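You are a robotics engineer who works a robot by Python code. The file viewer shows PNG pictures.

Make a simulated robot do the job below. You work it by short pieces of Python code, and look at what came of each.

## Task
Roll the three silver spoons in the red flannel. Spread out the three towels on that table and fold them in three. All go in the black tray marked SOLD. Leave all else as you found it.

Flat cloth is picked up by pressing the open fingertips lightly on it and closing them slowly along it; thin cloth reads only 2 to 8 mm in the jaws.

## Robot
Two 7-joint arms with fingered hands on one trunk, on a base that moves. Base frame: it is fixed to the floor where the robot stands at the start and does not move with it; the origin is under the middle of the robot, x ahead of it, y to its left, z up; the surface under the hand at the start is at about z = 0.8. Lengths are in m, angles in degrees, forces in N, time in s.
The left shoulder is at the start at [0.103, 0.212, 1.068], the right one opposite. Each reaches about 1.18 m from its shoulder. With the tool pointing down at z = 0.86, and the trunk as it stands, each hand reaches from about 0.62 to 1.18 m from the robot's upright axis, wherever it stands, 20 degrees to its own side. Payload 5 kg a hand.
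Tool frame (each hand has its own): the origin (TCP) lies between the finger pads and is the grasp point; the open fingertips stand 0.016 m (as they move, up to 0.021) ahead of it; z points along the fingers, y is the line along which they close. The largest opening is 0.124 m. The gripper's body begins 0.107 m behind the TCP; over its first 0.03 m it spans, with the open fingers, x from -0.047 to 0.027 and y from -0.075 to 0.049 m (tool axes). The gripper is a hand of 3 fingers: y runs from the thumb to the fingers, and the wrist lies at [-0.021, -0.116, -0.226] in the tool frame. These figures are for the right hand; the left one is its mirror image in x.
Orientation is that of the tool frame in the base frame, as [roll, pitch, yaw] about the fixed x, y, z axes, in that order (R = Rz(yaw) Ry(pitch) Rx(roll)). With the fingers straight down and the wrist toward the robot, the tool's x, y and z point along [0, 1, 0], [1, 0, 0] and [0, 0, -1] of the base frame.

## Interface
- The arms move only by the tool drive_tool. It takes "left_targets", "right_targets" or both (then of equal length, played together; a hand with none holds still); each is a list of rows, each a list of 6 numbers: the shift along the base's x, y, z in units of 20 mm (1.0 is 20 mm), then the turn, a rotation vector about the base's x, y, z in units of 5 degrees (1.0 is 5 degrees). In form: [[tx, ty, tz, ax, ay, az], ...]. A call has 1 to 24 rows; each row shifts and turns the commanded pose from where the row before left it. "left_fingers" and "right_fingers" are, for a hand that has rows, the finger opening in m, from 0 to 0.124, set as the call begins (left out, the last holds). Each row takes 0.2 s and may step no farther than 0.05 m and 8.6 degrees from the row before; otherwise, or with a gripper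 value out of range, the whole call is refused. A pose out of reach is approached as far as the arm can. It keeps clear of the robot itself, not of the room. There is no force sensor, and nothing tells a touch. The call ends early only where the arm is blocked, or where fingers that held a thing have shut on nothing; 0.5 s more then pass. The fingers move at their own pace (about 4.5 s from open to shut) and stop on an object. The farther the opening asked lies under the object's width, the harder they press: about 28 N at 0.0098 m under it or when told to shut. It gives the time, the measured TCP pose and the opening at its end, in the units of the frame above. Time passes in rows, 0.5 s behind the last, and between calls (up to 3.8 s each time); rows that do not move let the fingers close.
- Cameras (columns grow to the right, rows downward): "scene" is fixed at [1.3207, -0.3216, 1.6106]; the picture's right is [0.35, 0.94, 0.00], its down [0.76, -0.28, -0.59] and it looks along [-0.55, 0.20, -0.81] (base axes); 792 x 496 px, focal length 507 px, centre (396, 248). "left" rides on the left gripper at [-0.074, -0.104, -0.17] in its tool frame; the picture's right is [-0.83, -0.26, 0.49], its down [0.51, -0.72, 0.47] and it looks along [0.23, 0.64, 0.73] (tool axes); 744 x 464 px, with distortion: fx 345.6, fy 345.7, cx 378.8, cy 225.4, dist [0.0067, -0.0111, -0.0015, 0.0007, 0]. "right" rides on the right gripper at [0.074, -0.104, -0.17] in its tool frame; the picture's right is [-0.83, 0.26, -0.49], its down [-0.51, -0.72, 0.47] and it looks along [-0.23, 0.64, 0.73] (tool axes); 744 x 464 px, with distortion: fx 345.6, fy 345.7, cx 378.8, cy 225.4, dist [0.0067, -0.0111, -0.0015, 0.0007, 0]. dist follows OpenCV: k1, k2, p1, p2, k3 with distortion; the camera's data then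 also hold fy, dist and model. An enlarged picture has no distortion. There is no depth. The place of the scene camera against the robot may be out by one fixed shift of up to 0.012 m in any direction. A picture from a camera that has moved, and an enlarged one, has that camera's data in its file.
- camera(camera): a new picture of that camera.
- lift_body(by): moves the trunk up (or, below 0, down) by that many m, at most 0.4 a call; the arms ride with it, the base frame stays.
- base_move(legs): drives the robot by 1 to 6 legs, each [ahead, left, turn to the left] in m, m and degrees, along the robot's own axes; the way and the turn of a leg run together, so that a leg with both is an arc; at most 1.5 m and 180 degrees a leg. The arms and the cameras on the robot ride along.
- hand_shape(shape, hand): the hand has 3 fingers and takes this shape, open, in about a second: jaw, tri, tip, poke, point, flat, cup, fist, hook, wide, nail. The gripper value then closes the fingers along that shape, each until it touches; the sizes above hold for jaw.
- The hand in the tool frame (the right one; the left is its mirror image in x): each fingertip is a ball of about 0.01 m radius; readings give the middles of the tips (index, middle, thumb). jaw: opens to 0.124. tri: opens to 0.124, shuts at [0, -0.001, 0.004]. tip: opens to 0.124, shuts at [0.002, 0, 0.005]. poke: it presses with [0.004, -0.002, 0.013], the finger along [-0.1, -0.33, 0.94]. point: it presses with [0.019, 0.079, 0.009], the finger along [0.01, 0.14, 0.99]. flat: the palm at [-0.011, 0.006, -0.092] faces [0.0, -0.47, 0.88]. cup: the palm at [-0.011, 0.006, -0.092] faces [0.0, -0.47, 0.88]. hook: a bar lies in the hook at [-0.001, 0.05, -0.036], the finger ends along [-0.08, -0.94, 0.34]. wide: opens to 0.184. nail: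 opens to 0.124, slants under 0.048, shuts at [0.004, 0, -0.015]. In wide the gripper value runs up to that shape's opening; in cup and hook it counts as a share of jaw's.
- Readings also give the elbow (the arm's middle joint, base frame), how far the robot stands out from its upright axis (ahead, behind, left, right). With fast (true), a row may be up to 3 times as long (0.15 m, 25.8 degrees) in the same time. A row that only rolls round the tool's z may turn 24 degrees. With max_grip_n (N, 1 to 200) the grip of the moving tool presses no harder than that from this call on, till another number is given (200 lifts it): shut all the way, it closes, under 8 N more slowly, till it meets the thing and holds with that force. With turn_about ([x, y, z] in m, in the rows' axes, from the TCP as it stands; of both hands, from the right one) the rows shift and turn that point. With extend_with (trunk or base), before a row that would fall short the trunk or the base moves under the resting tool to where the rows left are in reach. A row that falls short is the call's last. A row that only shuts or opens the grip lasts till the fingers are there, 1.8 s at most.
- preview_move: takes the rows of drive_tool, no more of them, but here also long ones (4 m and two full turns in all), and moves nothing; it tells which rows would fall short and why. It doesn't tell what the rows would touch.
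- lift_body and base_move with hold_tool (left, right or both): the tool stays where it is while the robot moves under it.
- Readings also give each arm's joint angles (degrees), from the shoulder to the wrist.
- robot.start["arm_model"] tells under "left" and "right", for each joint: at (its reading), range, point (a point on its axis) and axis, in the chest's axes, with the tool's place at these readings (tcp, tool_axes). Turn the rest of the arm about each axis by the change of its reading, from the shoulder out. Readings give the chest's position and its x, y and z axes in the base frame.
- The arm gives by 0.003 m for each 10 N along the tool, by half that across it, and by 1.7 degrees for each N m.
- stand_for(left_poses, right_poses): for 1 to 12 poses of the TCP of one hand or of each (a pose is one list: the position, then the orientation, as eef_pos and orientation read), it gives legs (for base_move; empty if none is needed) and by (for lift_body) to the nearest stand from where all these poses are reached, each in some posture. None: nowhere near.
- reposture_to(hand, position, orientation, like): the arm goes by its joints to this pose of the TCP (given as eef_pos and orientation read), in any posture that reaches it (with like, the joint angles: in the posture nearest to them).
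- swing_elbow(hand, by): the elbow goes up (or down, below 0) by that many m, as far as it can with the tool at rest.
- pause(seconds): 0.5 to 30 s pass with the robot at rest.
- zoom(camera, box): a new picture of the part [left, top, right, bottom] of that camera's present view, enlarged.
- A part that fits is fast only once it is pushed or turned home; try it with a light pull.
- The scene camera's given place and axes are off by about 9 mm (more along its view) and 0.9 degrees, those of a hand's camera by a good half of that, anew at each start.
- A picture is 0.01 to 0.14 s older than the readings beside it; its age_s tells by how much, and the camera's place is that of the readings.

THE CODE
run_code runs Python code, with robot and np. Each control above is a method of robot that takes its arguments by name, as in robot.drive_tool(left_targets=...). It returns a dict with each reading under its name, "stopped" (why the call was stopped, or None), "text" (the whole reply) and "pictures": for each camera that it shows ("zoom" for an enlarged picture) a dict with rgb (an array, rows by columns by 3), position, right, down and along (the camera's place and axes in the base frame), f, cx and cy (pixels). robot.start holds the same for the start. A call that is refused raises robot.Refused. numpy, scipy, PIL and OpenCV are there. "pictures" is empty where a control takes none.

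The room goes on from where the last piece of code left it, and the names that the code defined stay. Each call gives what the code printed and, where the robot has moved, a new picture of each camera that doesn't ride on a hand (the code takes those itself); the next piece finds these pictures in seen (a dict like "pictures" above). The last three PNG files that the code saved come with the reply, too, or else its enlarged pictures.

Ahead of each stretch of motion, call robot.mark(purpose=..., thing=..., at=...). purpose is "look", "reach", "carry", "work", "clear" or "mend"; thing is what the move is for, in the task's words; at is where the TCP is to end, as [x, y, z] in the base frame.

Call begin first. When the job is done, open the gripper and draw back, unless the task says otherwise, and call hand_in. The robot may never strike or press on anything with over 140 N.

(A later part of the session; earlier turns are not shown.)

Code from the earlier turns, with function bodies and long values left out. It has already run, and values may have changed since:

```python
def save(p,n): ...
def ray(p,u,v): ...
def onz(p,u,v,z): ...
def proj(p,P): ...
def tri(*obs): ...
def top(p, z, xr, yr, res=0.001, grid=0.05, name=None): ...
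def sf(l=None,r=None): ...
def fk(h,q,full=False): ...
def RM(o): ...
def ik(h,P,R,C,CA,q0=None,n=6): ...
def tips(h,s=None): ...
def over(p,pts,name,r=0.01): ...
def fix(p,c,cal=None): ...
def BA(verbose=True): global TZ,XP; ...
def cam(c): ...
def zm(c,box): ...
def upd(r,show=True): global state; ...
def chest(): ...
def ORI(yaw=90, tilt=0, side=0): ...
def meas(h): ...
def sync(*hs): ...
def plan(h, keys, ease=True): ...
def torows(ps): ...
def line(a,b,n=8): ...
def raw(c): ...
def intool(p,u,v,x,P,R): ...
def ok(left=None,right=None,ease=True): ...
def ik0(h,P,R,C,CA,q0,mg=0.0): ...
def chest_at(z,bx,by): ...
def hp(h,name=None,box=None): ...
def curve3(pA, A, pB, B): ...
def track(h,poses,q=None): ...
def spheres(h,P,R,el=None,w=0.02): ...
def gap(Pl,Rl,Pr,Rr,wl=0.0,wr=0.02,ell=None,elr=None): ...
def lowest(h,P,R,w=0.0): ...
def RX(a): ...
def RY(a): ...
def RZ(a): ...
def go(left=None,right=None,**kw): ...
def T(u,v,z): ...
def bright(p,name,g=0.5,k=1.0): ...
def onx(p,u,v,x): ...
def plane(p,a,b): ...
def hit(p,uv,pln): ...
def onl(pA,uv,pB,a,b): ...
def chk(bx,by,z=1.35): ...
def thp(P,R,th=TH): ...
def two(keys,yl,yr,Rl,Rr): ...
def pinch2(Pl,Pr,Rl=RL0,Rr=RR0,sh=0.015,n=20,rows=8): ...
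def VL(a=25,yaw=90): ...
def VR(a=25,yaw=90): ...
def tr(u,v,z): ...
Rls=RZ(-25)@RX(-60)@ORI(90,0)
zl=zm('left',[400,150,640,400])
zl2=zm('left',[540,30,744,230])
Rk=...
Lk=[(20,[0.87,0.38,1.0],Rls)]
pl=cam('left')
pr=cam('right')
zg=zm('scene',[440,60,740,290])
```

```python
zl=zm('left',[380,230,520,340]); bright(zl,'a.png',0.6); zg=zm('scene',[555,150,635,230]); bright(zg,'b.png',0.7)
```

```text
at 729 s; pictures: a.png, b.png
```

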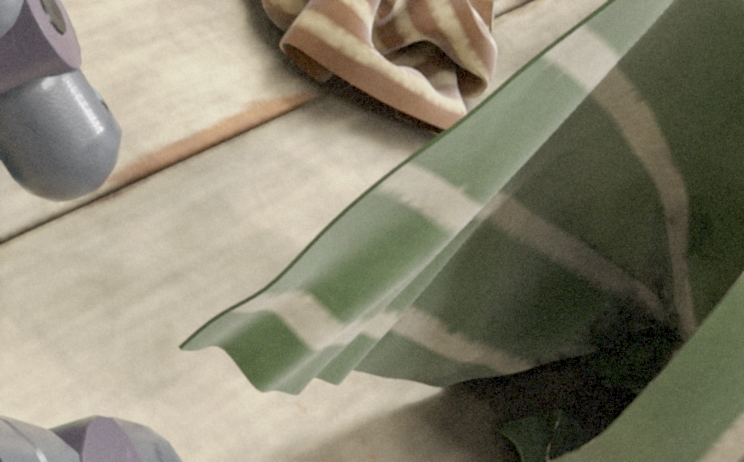

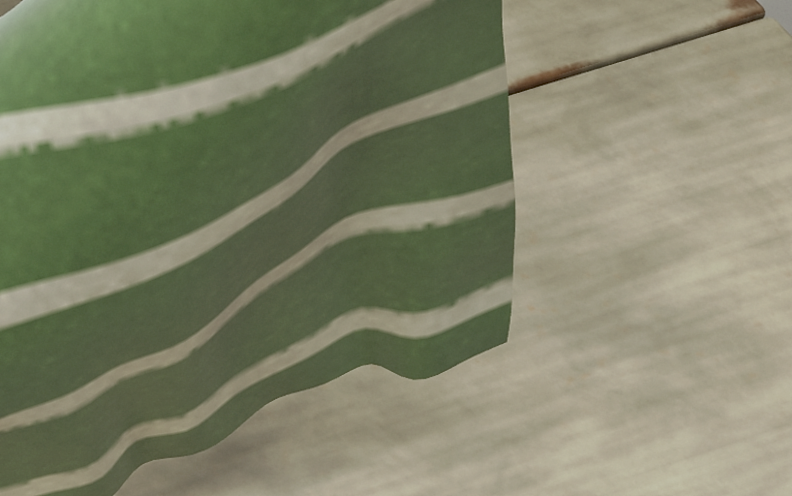

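```python
print(tri((zl,180,348),(zg,507,342)),tri((zl,250,298),(zg,512,289)),tri((zl,392,175),(zg,514,192)),tri((zl,222,348),(zg,420,379)),tri((zl,280,391),(zg,372,364)),sep='\n')
```

```text
(array([0.8772, 0.2496, 0.8931]), [0.0014, 0.0014])
(array([0.8747, 0.2436, 0.9162]), [0.0012, 0.0012])
(array([0.8735, 0.2277, 0.9607]), [0.0015, 0.0015])
(array([0.8741, 0.2257, 0.8827]), [0.0013, 0.0013])
(array([0.8595, 0.217 , 0.8802]), [0.0017, 0.0017])
at 729 s; pictures: none, as the robot has not moved
```

```python
Rg=RZ(-8)@RX(-62)@ORI(90,0); Pp=np.array([0.874,0.231,0.903]); Pg=Pp-0.004*Rg[:,2]+[0.0015,0,0]
track('left',[(Pg,Rg)]); print(lowest('left',Pg,Rg,0.035),gap(Pg,Rg,*meas('right'),0.035,0))
robot.mark(purpose='mend',thing='green towel second corner',at=Pg.round(3).tolist())
go(left=[(6,Pg-0.055*Rg[:,2],Rg),(11,Pg,Rg)],lf=0.03)
zl=zm('left',[300,200,520,400]); bright(zl,'a.png',0.6); zg=zm('scene',[555,150,655,240]); bright(zg,'b.png',0.7)
```

```text
left [0.876 0.234 0.905] 0.0 [ 57  58 -66  85 146 -30 -18] [0.4  0.6  1.15]
0.877 0.166
t 731.1 stopped None
  left [0.8751, 0.2332, 0.9058] [-179.8, 61.8, 82.4] w 0.0286 q [52, 57, -58, 85, 138, -32, -12] el [0.39, 0.6, 1.13]
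  right [0.8485, 0.1593, 1.1311] [-174.1, 21.2, -163.6] w 0.0 q [81, 16, -58, 97, 72, -79, -43] el [0.64, -0.31, 1.18]
   err left [-0.9 -1.3  0.9] [0.2 0.1 0.2] tips [[0.8986, 0.2212, 0.911], [0.9001, 0.2327, 0.8895], [0.8486, 0.2337, 0.9043]]
at 731 s; pictures: scene, a.png, b.png
```

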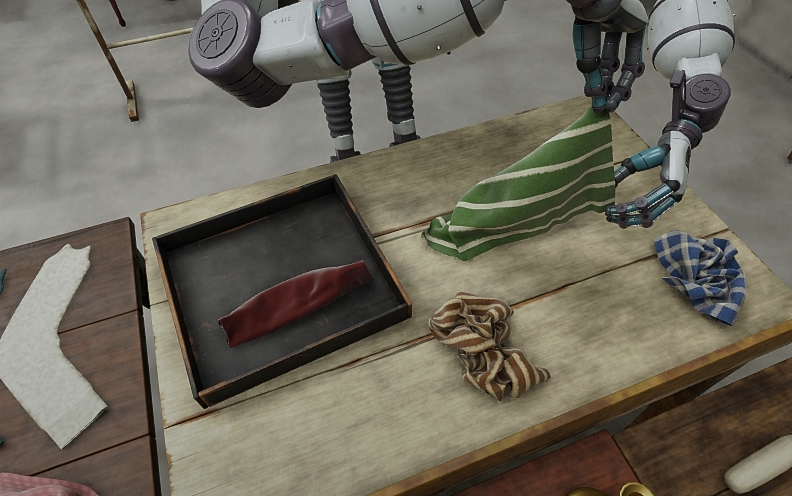

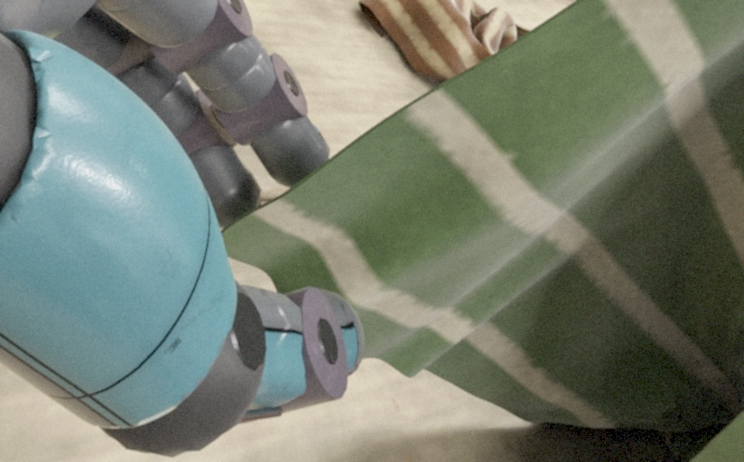

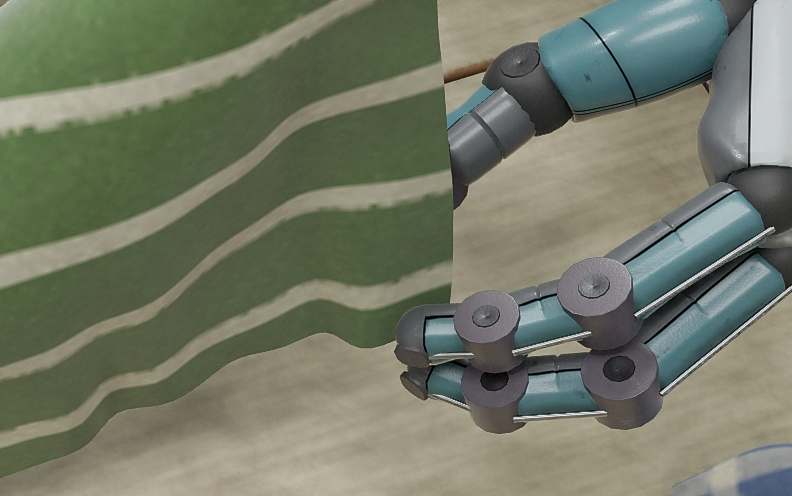

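```python
go(left=[(6,Pg+[0,0,0.0025],Rg)],lf=0.0,max_grip_n=20)
Rl2=RX(-15)@ORI(75,0); Rr2=RY(-22)@ORI(195,0)
Lk=[(7,[0.885,0.265,1.02],RZ(-8)@RX(-42)@ORI(88,0)),(13,[0.93,0.268,1.15],RX(-22)@ORI(78,0)),(19,[0.99,0.264,1.23],Rl2)]
Rk=[(7,[0.875,0.10,1.12],Rr2),(13,[0.93,0.068,1.17],Rr2),(19,[0.99,0.062,1.23],Rr2)]
a=plan('left',Lk);b=plan('right',Rk)
print([round(float(np.linalg.norm(p[0]-q[0])),3) for p,q in zip(a,b)]); print(min(float(gap(p[0],p[1],q[0],q[1],0,0)) for p,q in zip(a,b)))
robot.mark(purpose='mend',thing='green towel: lift by two corners to spread it',at=[0.99,0.16,1.23])
go(left=Lk,right=Rk)
```

```text
t 734.2 stopped None
  left [0.875, 0.2339, 0.9082] [-179.8, 61.7, 82.4] w 0.0 q [52, 57, -58, 86, 138, -32, -12] el [0.39, 0.6, 1.13]
  right [0.8485, 0.1594, 1.1311] [-174.1, 21.2, -163.6] w 0.0 q [81, 16, -58, 97, 72, -79, -43] el [0.64, -0.31, 1.18]
   err left [-1.  -0.6  0.8] [0.3 0.1 0.2] tips [[0.8784, 0.2245, 0.9137], [0.8773, 0.2363, 0.8929], [0.8659, 0.2325, 0.9048]]
[0.236, 0.229, 0.22, 0.212, 0.205, 0.2, 0.196, 0.193, 0.191, 0.192, 0.194, 0.197, 0.199, 0.201, 0.202, 0.202, 0.202, 0.202, 0.202, 0.202]
0.123
t 739.2 stopped None
  left [0.9888, 0.2629, 1.2291] [175.8, 14.3, 74.6] w 0.0 q [103, 55, -77, 90, 86, -59, 25] el [0.51, 0.59, 1.34]
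  right [0.9885, 0.0613, 1.2309] [-174.2, 21.3, -163.7] w 0.0 q [92, 16, -51, 74, 82, -85, -61] el [0.66, -0.31, 1.26]
   err left [-1.2 -1.1 -0.9] [ 0.1 -0.3  0.2] tips [[0.9894, 0.2525, 1.2268], [0.9955, 0.2743, 1.2194], [0.9808, 0.2658, 1.2243]]
   err right [-1.5 -0.7  0.9] [ 0.2 -0.   0.2] tips [[0.9856, 0.0651, 1.2245], [1.0044, 0.0654, 1.2341], [0.9939, 0.0541, 1.2299]]
at 739 s; pictures: scene
```

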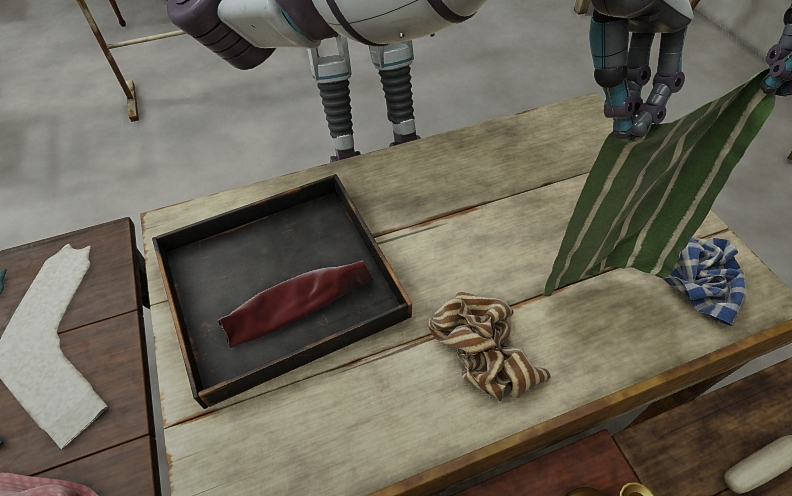

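```python
pl=cam('left');pr=cam('right'); zg=zm('scene',[520,70,792,340]); bright(zg,'a.png',0.7); bright(pl,'b.png',0.7); bright(pr,'c.png',0.7)
```

```text
at 740 s; pictures: a.png, b.png, c.png
```

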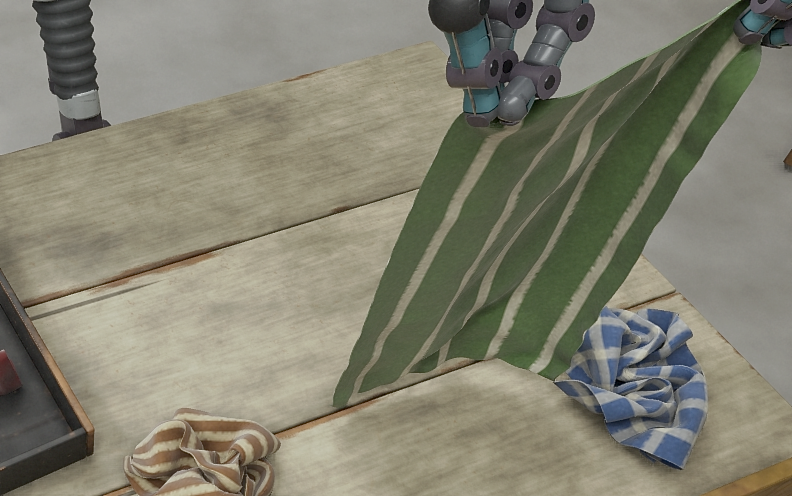

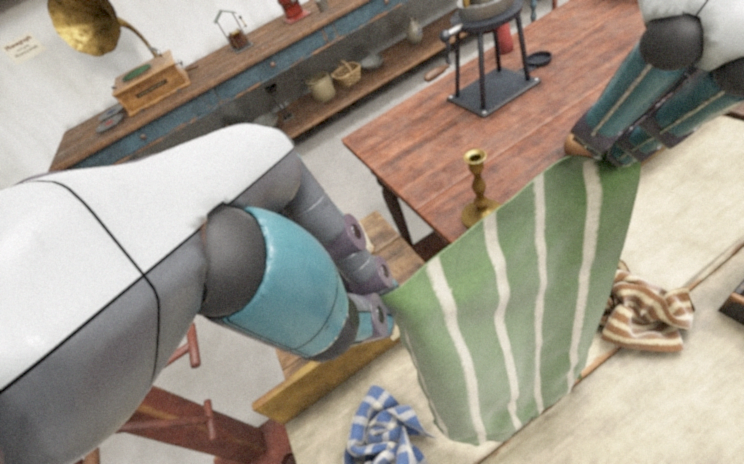

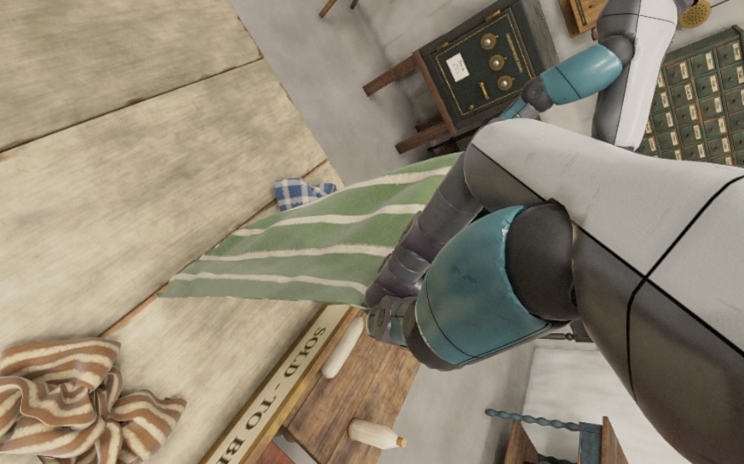

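```python
Rl3=RY(-12)@ORI(55,0); Rr3=RY(-25)@ORI(185,0)
Lk=[(3,[0.975,0.268,1.20],RX(-10)@ORI(72,0)),(8,[0.90,0.27,1.135],ORI(68,0)),(17,[0.735,0.27,0.975],RY(-6)@ORI(62,0)),(23,[0.625,0.27,0.865],Rl3),(26,[0.595,0.27,0.832],Rl3)]
Rk=[(3,[0.975,0.056,1.20],Rr2),(8,[0.90,0.055,1.135],Rr2),(17,[0.735,0.055,0.975],Rr3),(23,[0.625,0.055,0.867],Rr3),(26,[0.595,0.055,0.835],Rr3)]
track('left',[(k[1],k[2]) for k in Lk]); track('right',[(k[1],k[2]) for k in Rk])
robot.mark(purpose='work',thing='green towel: spread it flat',at=[0.595,0.16,0.833])
go(left=Lk,right=Rk)
pl=cam('left'); z2=zm('scene',[420,105,570,200]); save(z2,'a.png'); save(pl,'b.png'); zg=zm('scene',[420,110,720,340]); top(zg,0.805,(0.54,1.04),(-0.04,0.36),0.0006,0.02,'c.png');
```

```text
left [0.975 0.268 1.2  ] 0.0 [102  56 -79  92  84 -59  23] [0.5  0.59 1.34]
left [0.9   0.27  1.135] 0.0 [100  61 -82 106  73 -60  26] [0.46 0.62 1.33]
left [0.735 0.27  0.975] 0.0 [ 83  76 -89 129  45 -43  40] [0.34 0.67 1.29]
left [0.625 0.27  0.865] 0.0 [ 65  81 -94 134   5 -32  58] [0.28 0.68 1.27]
left [0.595 0.27  0.832] 0.0 [ 60  81 -95 133  -6 -32  66] [0.28 0.68 1.27]
right [0.975 0.056 1.2  ] 0.0 [ 89  18 -52  79  81 -84 -60] [ 0.65 -0.33  1.24]
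right [0.9   0.055 1.135] 0.0 [ 81  24 -53  94  78 -81 -53] [ 0.62 -0.37  1.18]
right [0.735 0.055 0.975] 0.0 [ 59  34 -58 121  53 -68 -32] [ 0.5  -0.45  1.06]
right [0.625 0.055 0.867] 0.0 [ 45  37 -64 128  37 -63 -28] [ 0.42 -0.47  1.01]
right [0.595 0.055 0.835] 0.0 [ 41  38 -66 129  32 -60 -28] [ 0.39 -0.47  0.99]
t 746.4 stopped None
  left [0.5937, 0.2691, 0.8323] [170.2, -6.9, 55.9] w 0.0 q [60, 81, -95, 134, -6, -33, 66] el [0.28, 0.68, 1.26]
  right [0.5936, 0.0544, 0.8351] [-177.9, 24.8, -174.4] w 0.0 q [42, 38, -66, 129, 32, -60, -27] el [0.39, -0.48, 1.0]
   err left [-1.3 -0.9  0.3] [0.1 0.  0.3] tips [[0.5909, 0.2607, 0.8269], [0.6057, 0.2796, 0.8282], [0.5884, 0.2756, 0.8272]]
   err right [-1.4 -0.6  0.1] [0.2 0.1 0.2] tips [[0.5917, 0.0591, 0.8289], [0.6098, 0.0557, 0.8393], [0.5978, 0.0465, 0.8338]]
at 746 s; pictures: scene, a.png, b.png, c.png
```

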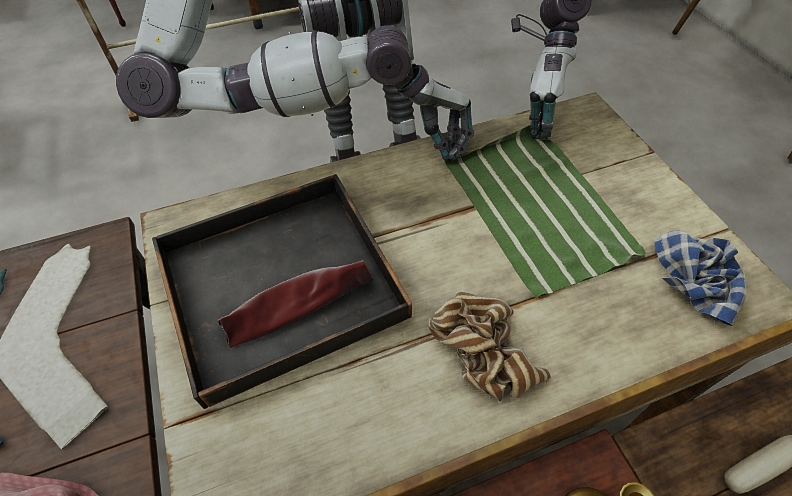

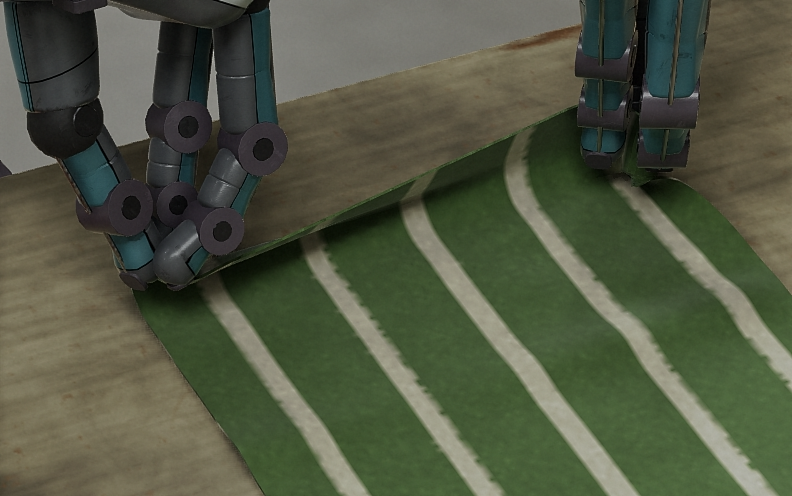

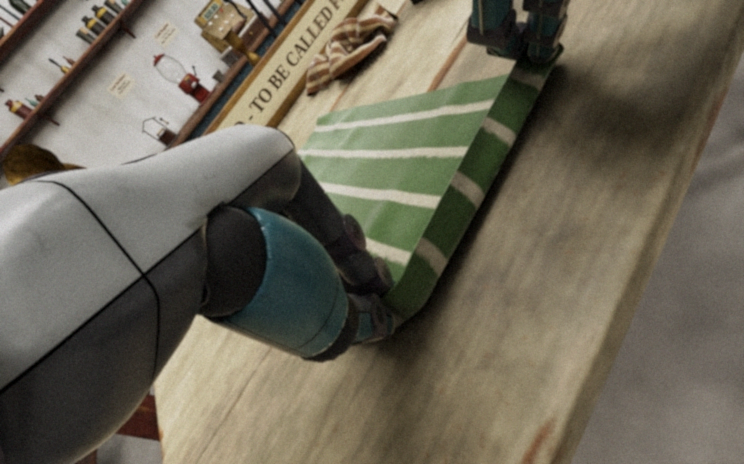

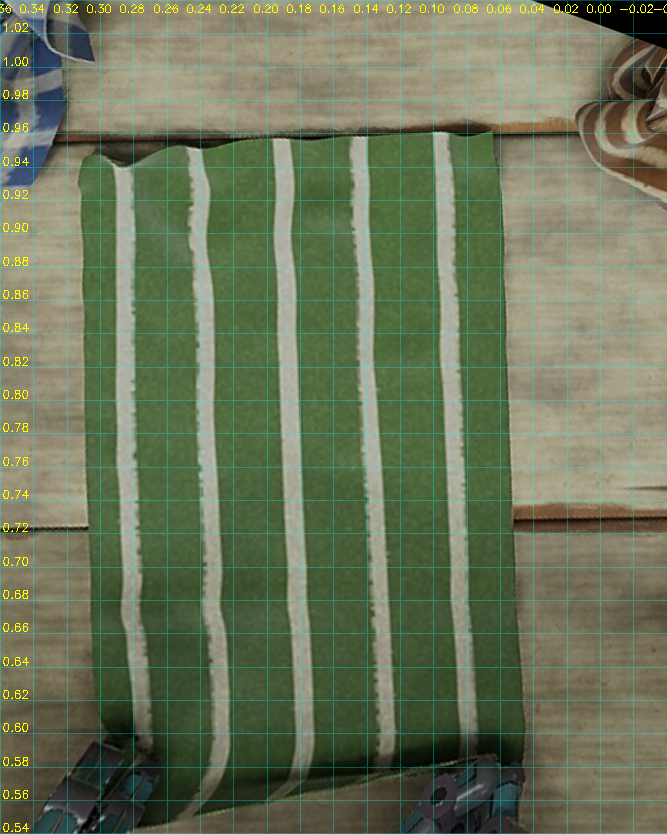

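```python
robot.mark(purpose='clear',thing='green towel',at=[0.55,0.16,0.86])
go(left=[(2,[0.585,0.271,0.831],Rl3),(7,[0.562,0.285,0.834],RY(-6)@ORI(50,0)),(10,[0.555,0.29,0.865],ORI(50,0))],right=[(2,[0.585,0.054,0.834],Rr3),(7,[0.558,0.04,0.836],Rr3),(10,[0.55,0.04,0.868],RY(-15)@ORI(175,0))],lf=0.05,rf=0.05)
pl=cam('left'); z2=zm('scene',[400,95,590,215]); save(z2,'a.png'); save(pl,'b.png'); zg=zm('scene',[420,110,720,340]); top(zg,0.804,(0.52,1.02),(-0.04,0.36),0.0006,0.02,'c.png');
```

```text
t 749.5 stopped None
  left [0.5543, 0.29, 0.866] [179.8, 0.0, 50.0] w 0.0504 q [68, 87, -96, 136, 33, -29, 34] el [0.25, 0.69, 1.31]
  right [0.55, 0.0401, 0.8694] [178.4, 15.0, 175.0] w 0.0499 q [38, 40, -62, 136, 35, -65, -14] el [0.37, -0.49, 1.0]
   err left [-0.7  0.   1. ] [-0.1 -0.2 -0. ] tips [[0.5745, 0.261, 0.8611], [0.5917, 0.2801, 0.8606], [0.5267, 0.3136, 0.8616]]
   err right [-0.   0.1  1.4] [ 0.2 -0.1  0.2] tips [[0.5467, 0.0752, 0.864], [0.5682, 0.0732, 0.8688], [0.5481, 0.0041, 0.8649]]
at 750 s; pictures: scene, a.png, b.png, c.png
```

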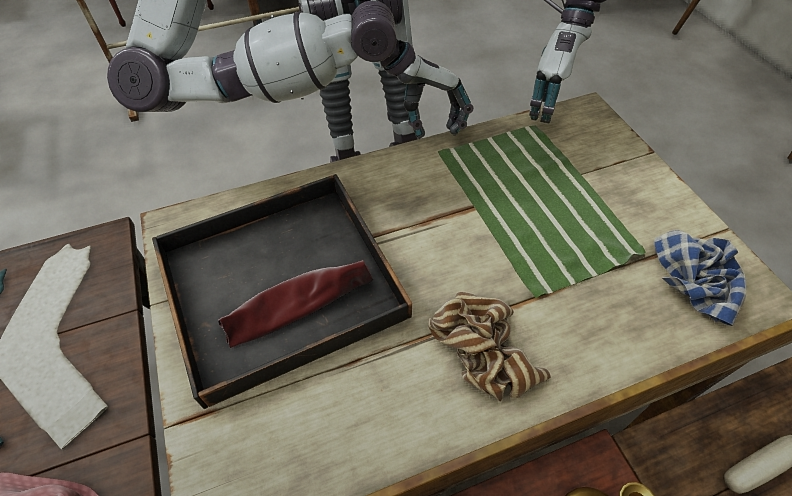

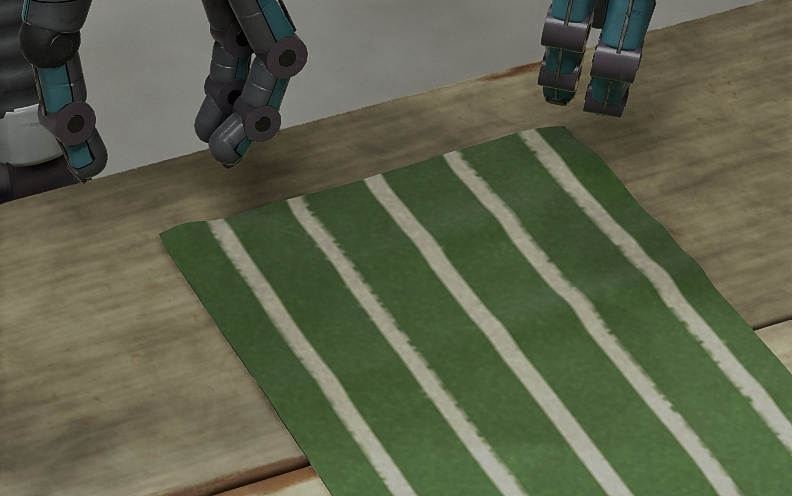

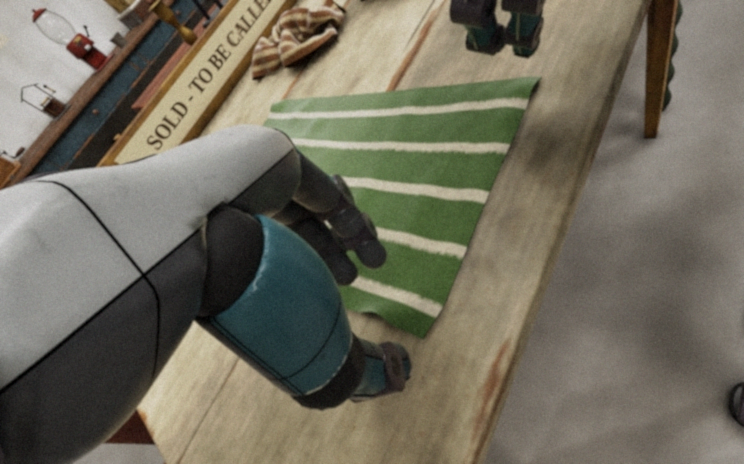

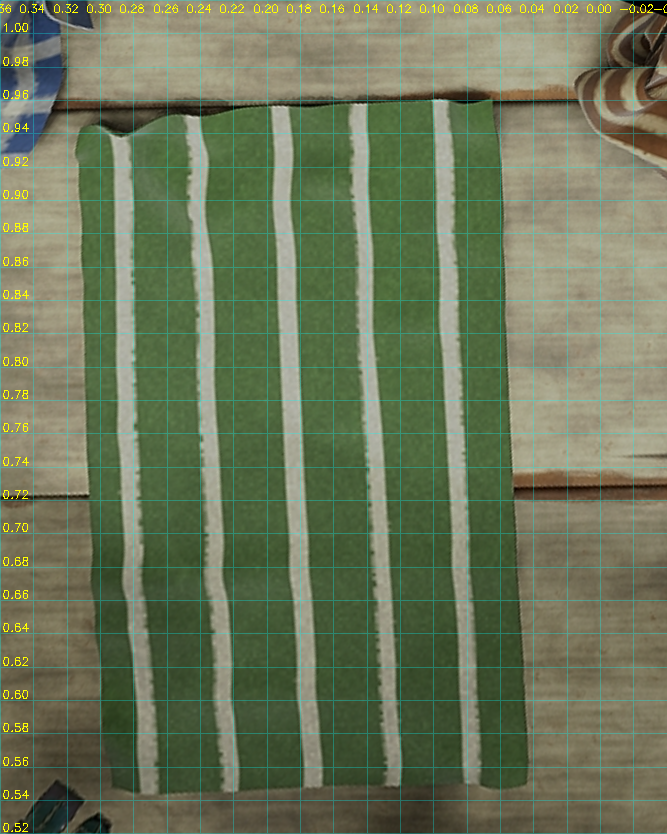

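```python
RLc=ORI(84,-1.5); RRc=ORI(100,-1.5)
Pl=np.array([0.8225,0.2855,0.8148]); Pr=np.array([0.8275,0.081,0.8187])
print(gap(Pl,RLc,Pr,RRc,0.065,0.065))
robot.mark(purpose='reach',thing='green towel at its one-third line',at=[0.825,0.183,0.817])
go(left=[(6,[0.69,0.29,0.885],ORI(68,0)),(12,Pl+[0,0,0.035],RLc),(16,Pl,RLc)],right=[(6,[0.69,0.06,0.888],ORI(135,0)),(12,Pr+[0,0,0.035],RRc),(16,Pr,RRc)],lf=0.065,rf=0.065)
bright(zm('left',[250,160,540,460]),'a.png',0.7); bright(zm('right',[210,160,500,460]),'b.png',0.7)
```

```text
0.038
t 753.1 stopped None
  left [0.8218, 0.2851, 0.8167] [178.6, -0.3, 84.1] w 0.0642 q [72, 61, -89, 108, 28, -47, 66] el [0.42, 0.62, 1.21]
  right [0.8265, 0.0803, 0.821] [178.5, 0.2, 100.2] w 0.0647 q [41, 12, -47, 101, 4, -79, 40] el [0.43, -0.29, 0.93]
   err left [-0.7 -0.4  1.9] [0.3 0.1 0.1] tips [[0.8628, 0.2721, 0.8128], [0.8659, 0.2963, 0.8129], [0.7793, 0.2896, 0.812]]
   err right [-1.  -0.7  2.3] [-0.2 -0.   0.2] tips [[0.8669, 0.0957, 0.8164], [0.8717, 0.0724, 0.8175], [0.7849, 0.0723, 0.8156]]
at 753 s; pictures: scene, a.png, b.png
```

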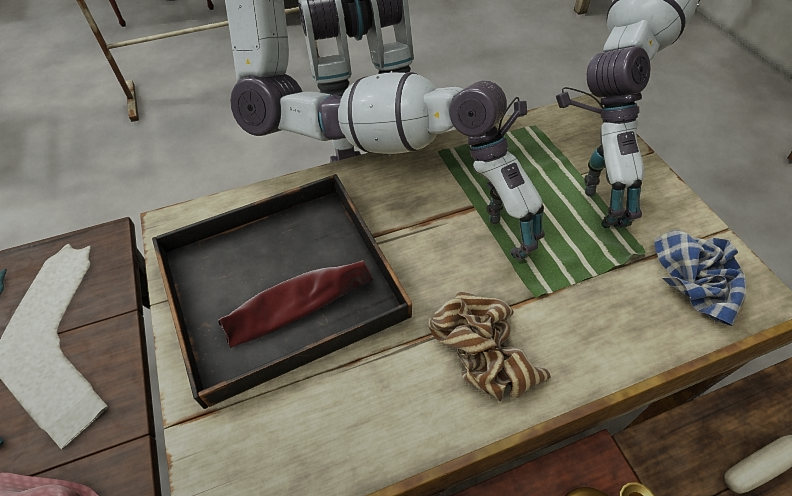

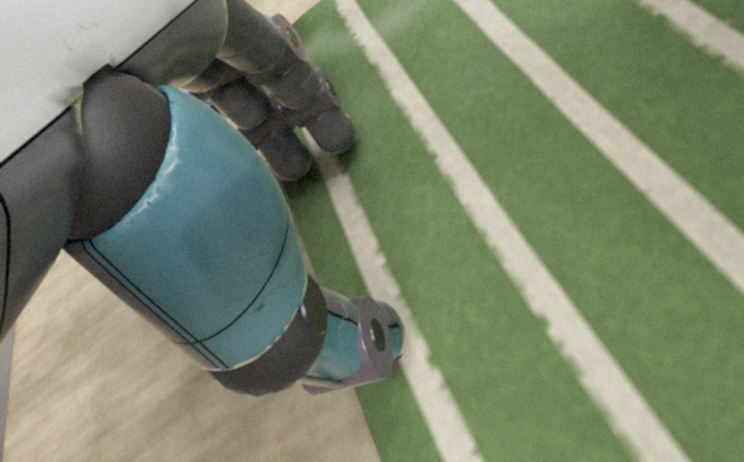

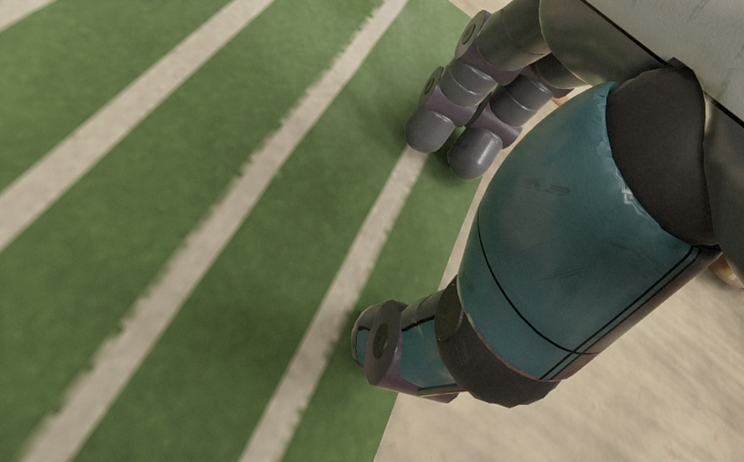

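```python
go(left=[(2,None,None)],right=[(2,None,None)],lf=0.0,rf=0.0,max_grip_n=20)
bright(zm('left',[250,160,640,460]),'a.png',0.7); bright(zm('right',[110,160,500,460]),'b.png',0.7); save(zm('scene',[460,140,680,300]),'c.png')
```

```text
t 757.0 stopped None
  left [0.8216, 0.2849, 0.8169] [178.5, -0.3, 84.1] w 0.0 q [72, 61, -89, 108, 28, -47, 66] el [0.42, 0.62, 1.21]
  right [0.8262, 0.081, 0.8215] [178.5, 0.2, 100.2] w 0.0 q [41, 12, -47, 101, 4, -79, 40] el [0.43, -0.29, 0.93]
   err left [-0.9 -0.6  2.1] [ 0.3 -0.   0.1] tips [[0.8241, 0.281, 0.8121], [0.8234, 0.2996, 0.8126], [0.8079, 0.2881, 0.8128]]
   err right [-1.3  0.   2.8] [-0.2 -0.   0.2] tips [[0.8308, 0.0855, 0.8162], [0.8328, 0.0657, 0.8175], [0.8159, 0.0749, 0.8178]]
at 757 s; pictures: scene, a.png, b.png, c.png
```

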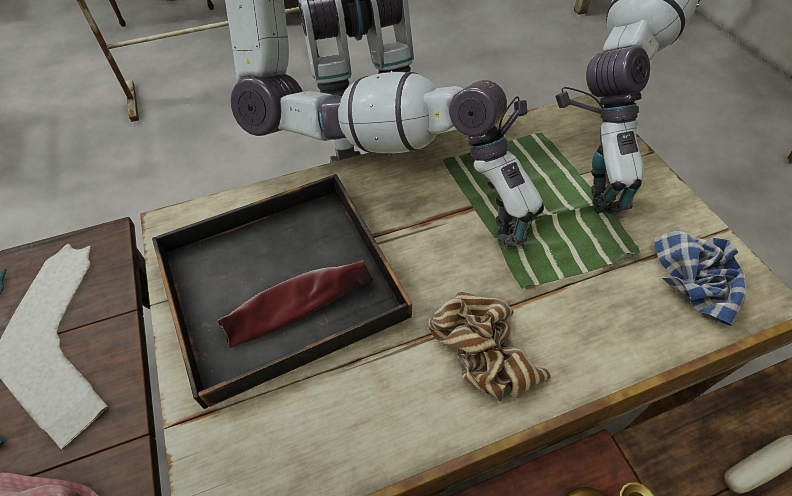

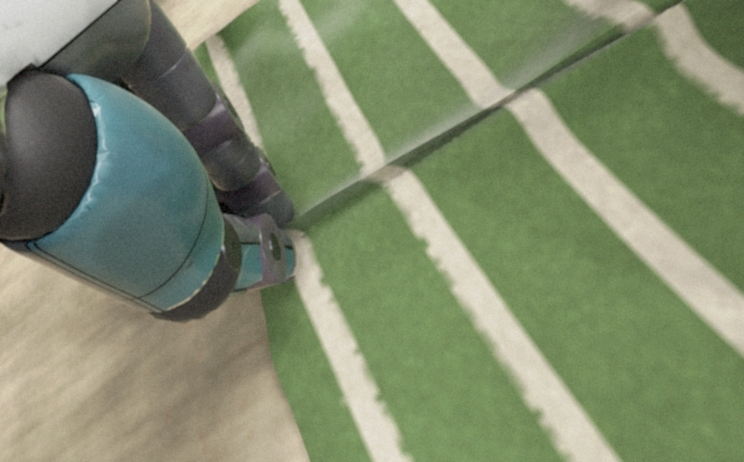

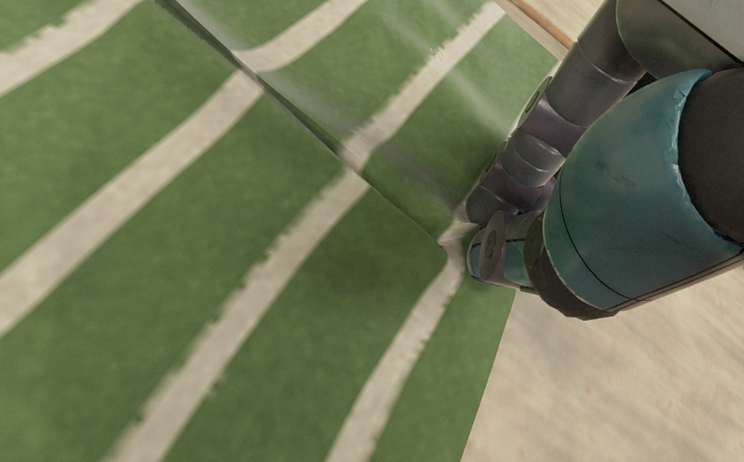

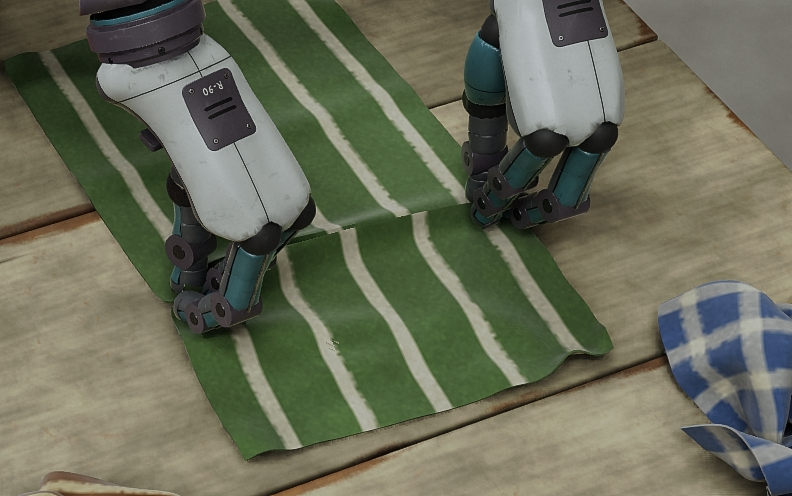

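```python
zl=zm('left',[250,160,640,460]); zr=zm('right',[110,160,500,460]); zg=zm('scene',[460,140,680,300])
print('s3',tri((zl,515,95),(zr,248,68),(zg,347,229)),'s2',tri((zl,388,167),(zg,418,212)),'s4',tri((zr,348,165),(zl,660,12)))
top(zm('scene',[420,110,720,340]),0.804,(0.52,1.02),(-0.04,0.36),0.0006,0.02,'c.png');
bright(zm('left',[360,250,460,350]),'a.png',0.7); bright(zm('right',[300,250,400,350]),'b.png',0.7)
```

```text
s3 (array([0.8084, 0.1856, 0.819 ]), [0.0032, 0.002, 0.0015]) s2 (array([0.8113, 0.235 , 0.8182]), [0.0026, 0.0026]) s4 (array([0.7997, 0.1386, 0.8249]), [0.0016, 0.0016])
at 757 s; pictures: c.png, a.png, b.png
```

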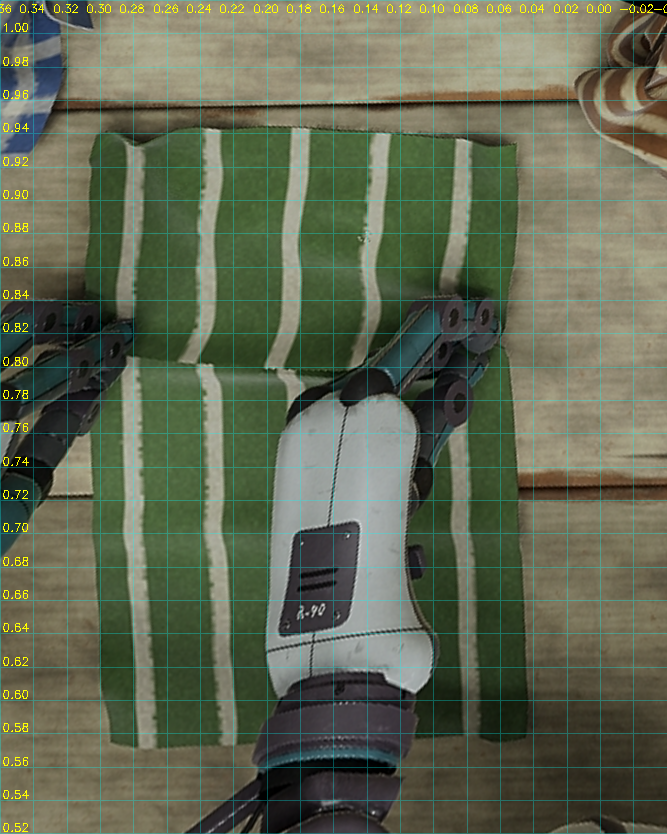

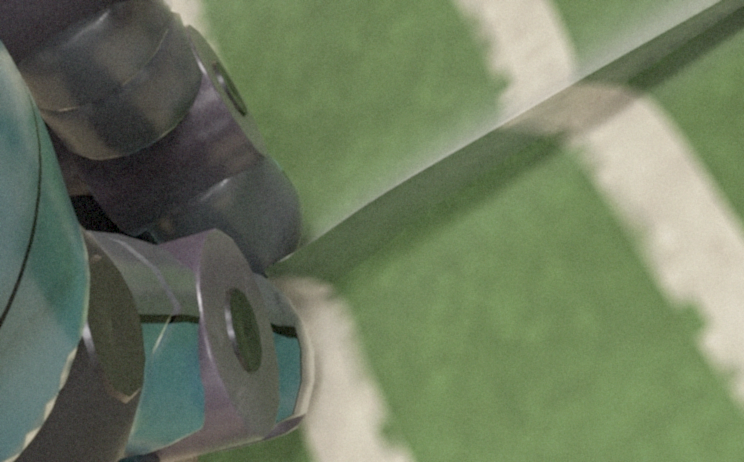

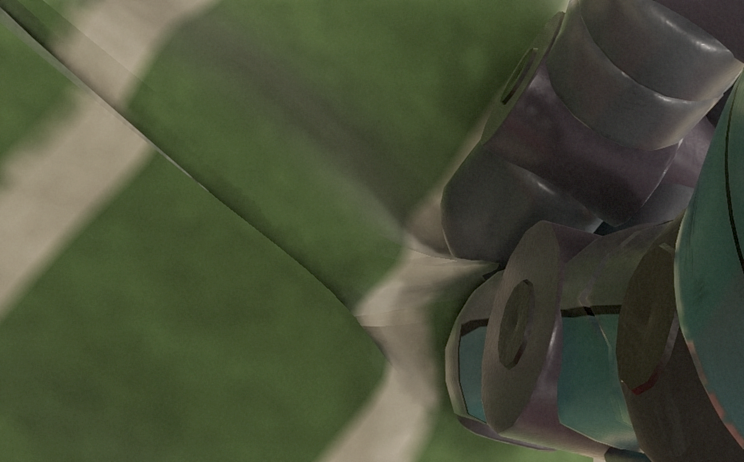

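```python
Tb=np.array([0.8085,0.2885,0.8105]); T0=np.array([0.0,-0.0135,0.004]); T1=np.array([0.0,-0.025,0.0035])
Ra=ORI(84,-10); Rb=ORI(84,1.5)
robot.mark(purpose='mend',thing='green towel: deepen the left pinch',at=Pl.round(3).tolist())
go(left=[(2,thp(Tb,Ra,np.array([0,-0.015,0.004])),Ra),(6,thp(Tb,Ra,T1),Ra)],lf=0.026)
P2=thp(Tb,Rb,T1); P2[2]=0.8145; P3=thp(Tb,Rb,T0); P3[2]=0.8145
go(left=[(3,P2,Rb)])
print(tips('left'))
go(left=[(5,P3,Rb),(6,None,None)],lf=0.0,max_grip_n=20)
top(zm('scene',[420,110,720,340]),0.804,(0.52,1.02),(-0.04,0.36),0.0006,0.02,'c.png');
bright(zm('left',[320,200,520,380]),'a.png',0.7)
```

```text
t 758.7 stopped None
  left [0.8308, 0.2853, 0.8214] [170.3, 0.0, 84.1] w 0.0295 q [67, 62, -86, 110, 15, -44, 74] el [0.4, 0.62, 1.19]
  right [0.8261, 0.0806, 0.8214] [178.4, 0.2, 100.2] w 0.0 q [41, 12, -47, 101, 4, -79, 40] el [0.43, -0.29, 0.93]
   err left [-1.6 -0.7  3.1] [0.  0.3 0.1] tips [[0.8526, 0.2745, 0.8214], [0.8555, 0.2987, 0.8199], [0.8028, 0.2881, 0.8125]]
t 759.8 stopped None
  left [0.8324, 0.2851, 0.8164] [-178.7, 0.1, 84.0] w 0.0255 q [75, 60, -90, 106, 34, -48, 62] el [0.44, 0.61, 1.21]
  right [0.8263, 0.0806, 0.8212] [178.5, 0.2, 100.2] w 0.0 q [41, 12, -47, 101, 4, -79, 40] el [0.43, -0.29, 0.93]
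   err left [-1.  -0.8  1.9] [-0.1 -0.2  0. ] tips [[0.8538, 0.2743, 0.8121], [0.8564, 0.2986, 0.8105], [0.8092, 0.287, 0.8124]]
[[0.85379597 0.27429682 0.81210535]
 [0.85640949 0.29855368 0.81046091]
 [0.80917851 0.28703095 0.81242838]]
t 761.5 stopped None
  left [0.8209, 0.2862, 0.8167] [-178.7, 0.0, 84.0] w 0.0 q [74, 61, -90, 108, 33, -48, 63] el [0.43, 0.62, 1.21]
  right [0.8261, 0.0805, 0.8212] [178.5, 0.2, 100.2] w 0.0 q [41, 12, -47, 101, 4, -79, 40] el [0.43, -0.29, 0.93]
   err left [-1.1 -0.9  2.2] [-0.  -0.2  0. ] tips [[0.8269, 0.2775, 0.8098], [0.8271, 0.3017, 0.8106], [0.8094, 0.287, 0.8123]]
at 762 s; pictures: scene, c.png, a.png
```

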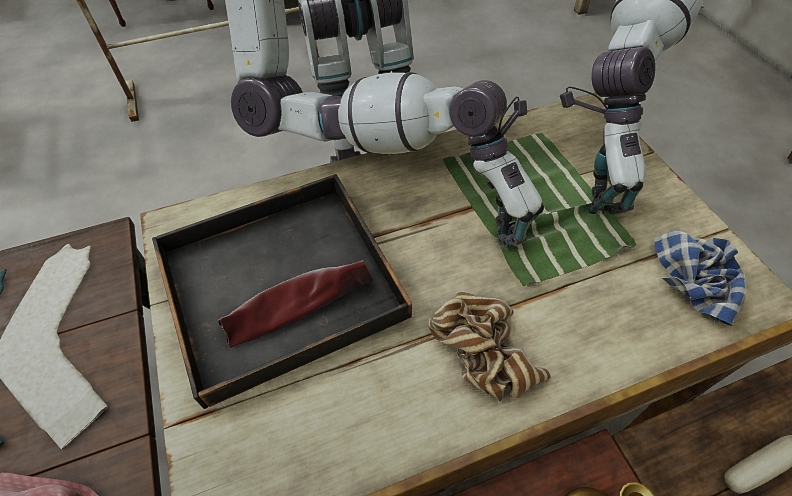

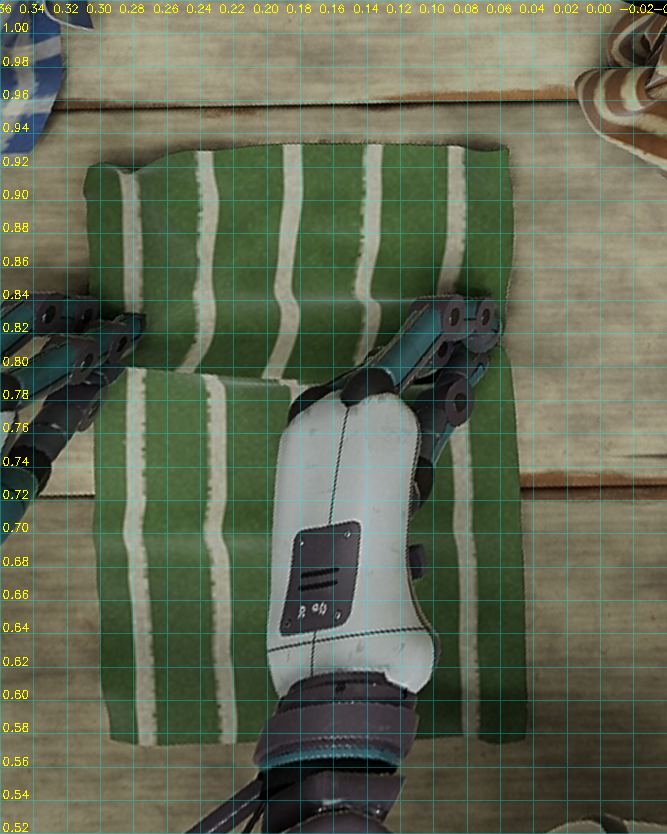

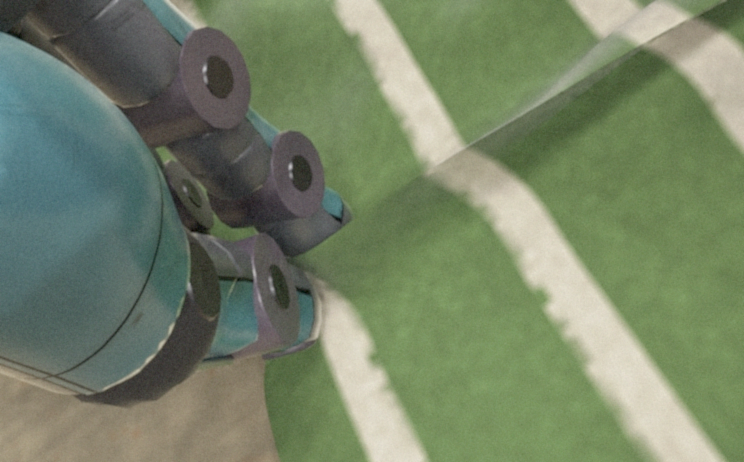

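```python
robot.mark(purpose='work',thing='green towel: lift it by the one-third line',at=[0.78,0.18,1.12])
RLh=ORI(84,0); RRh=ORI(100,0)
go(left=[(5,[0.815,0.2855,0.87],RLh)],right=[(5,[0.82,0.082,0.874],RRh)])
save(cam('left'),'a.png'); save(cam('right'),'b.png'); save(zm('scene',[460,120,700,300]),'c.png')
```

```text
t 763.6 stopped None
  left [0.8145, 0.2857, 0.8707] [179.8, -0.2, 84.1] w 0.0 q [76, 64, -88, 113, 35, -52, 62] el [0.42, 0.63, 1.23]
  right [0.8198, 0.0818, 0.8753] [-179.9, 0.2, 100.2] w 0.0 q [44, 12, -46, 105, 7, -87, 39] el [0.45, -0.28, 0.94]
   err left [-0.5  0.2  0.7] [ 0.2 -0.2  0.1] tips [[0.8204, 0.2795, 0.8645], [0.8202, 0.2996, 0.8663], [0.8053, 0.2909, 0.8666]]
   err right [-0.2 -0.2  1.3] [-0.2  0.1  0.2] tips [[0.8243, 0.0862, 0.8699], [0.8263, 0.0665, 0.8712], [0.8094, 0.0757, 0.8719]]
at 764 s; pictures: scene, a.png, b.png, c.png
```

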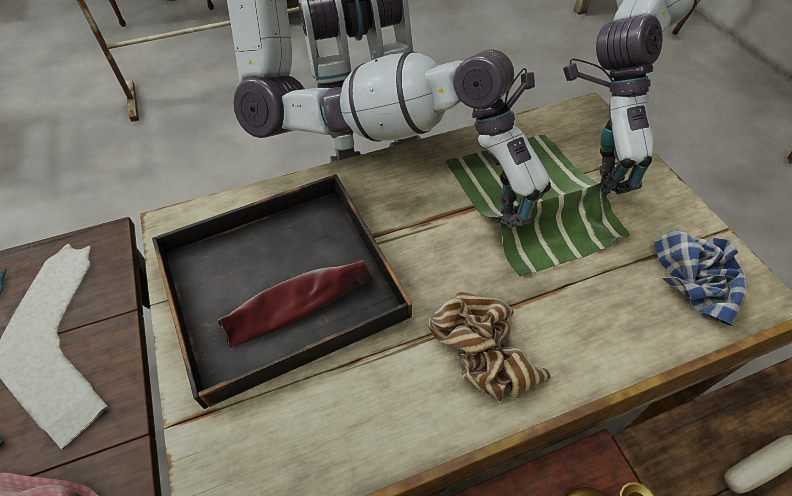

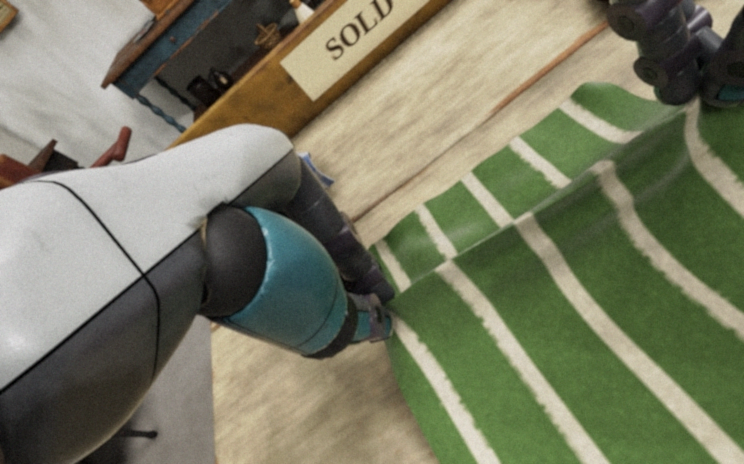

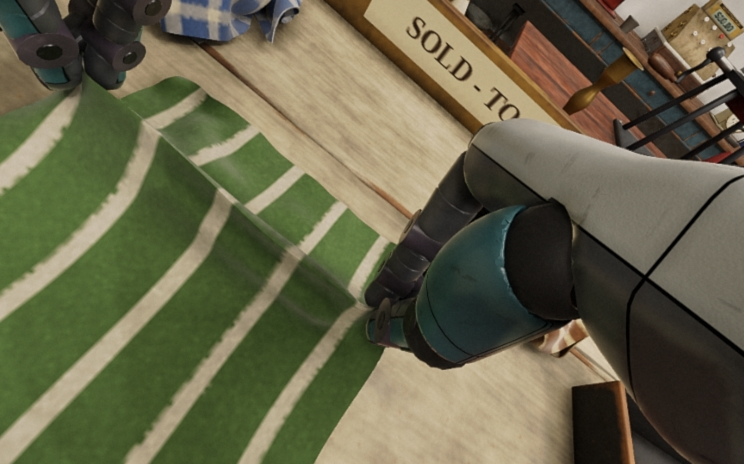

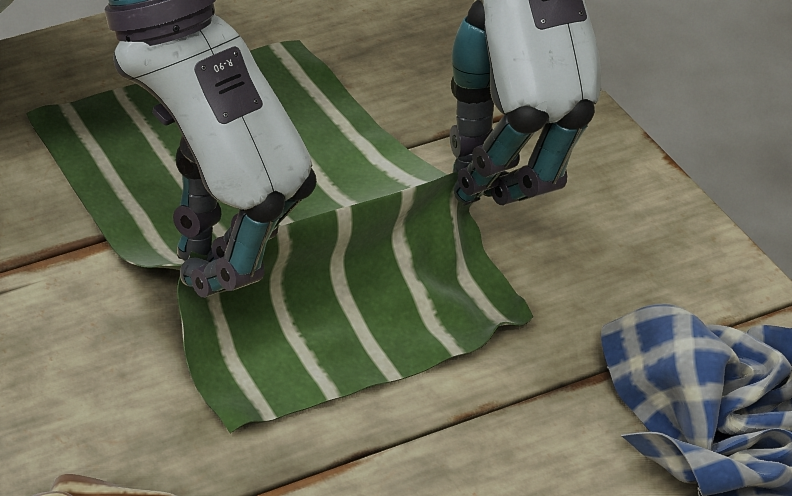

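```python
go(left=[(8,[0.775,0.275,1.02],RLh),(16,[0.765,0.22,1.14],RLh)],right=[(8,[0.782,0.071,1.024],RRh),(16,[0.773,0.016,1.144],RRh)])
```

```text
t 767.4 stopped None
  left [0.7644, 0.2196, 1.1402] [179.9, -0.4, 84.0] w 0.0 q [96, 65, -77, 131, 58, -77, 61] el [0.43, 0.64, 1.32]
  right [0.7714, 0.0155, 1.145] [179.9, 0.2, 100.1] w 0.0 q [68, 22, -46, 124, 34, -112, 52] el [0.58, -0.36, 1.1]
   err left [-0.6 -0.4  0.2] [ 0.4 -0.1 -0. ] tips [[0.7703, 0.2134, 1.134], [0.7701, 0.2335, 1.1358], [0.7552, 0.2248, 1.1361]]
   err right [-1.6 -0.5  1. ] [-0.2 -0.1  0.1] tips [[0.7759, 0.0199, 1.1396], [0.7779, 0.0002, 1.1409], [0.761, 0.0094, 1.1416]]
at 767 s; pictures: scene
```

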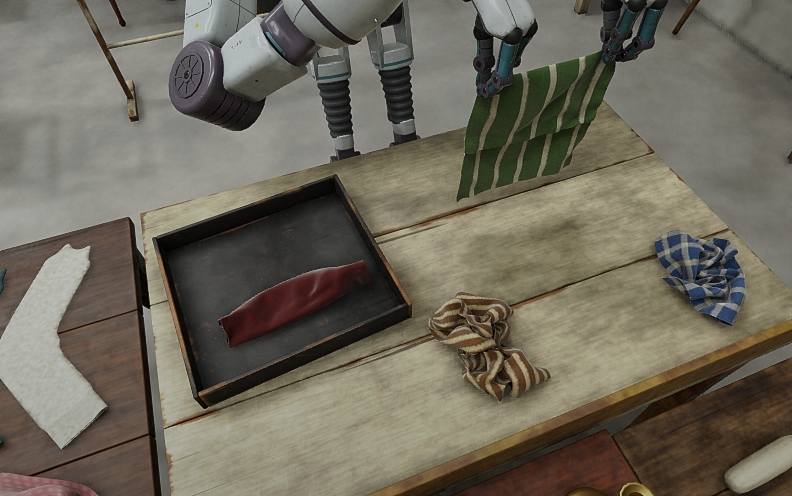

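```python
pl=cam('left');pr=cam('right'); zg=zm('scene',[440,30,700,260]); bright(zg,'a.png',0.7); bright(pl,'b.png',0.8); bright(pr,'c.png',0.7)
```

```text
at 768 s; pictures: a.png, b.png, c.png
```

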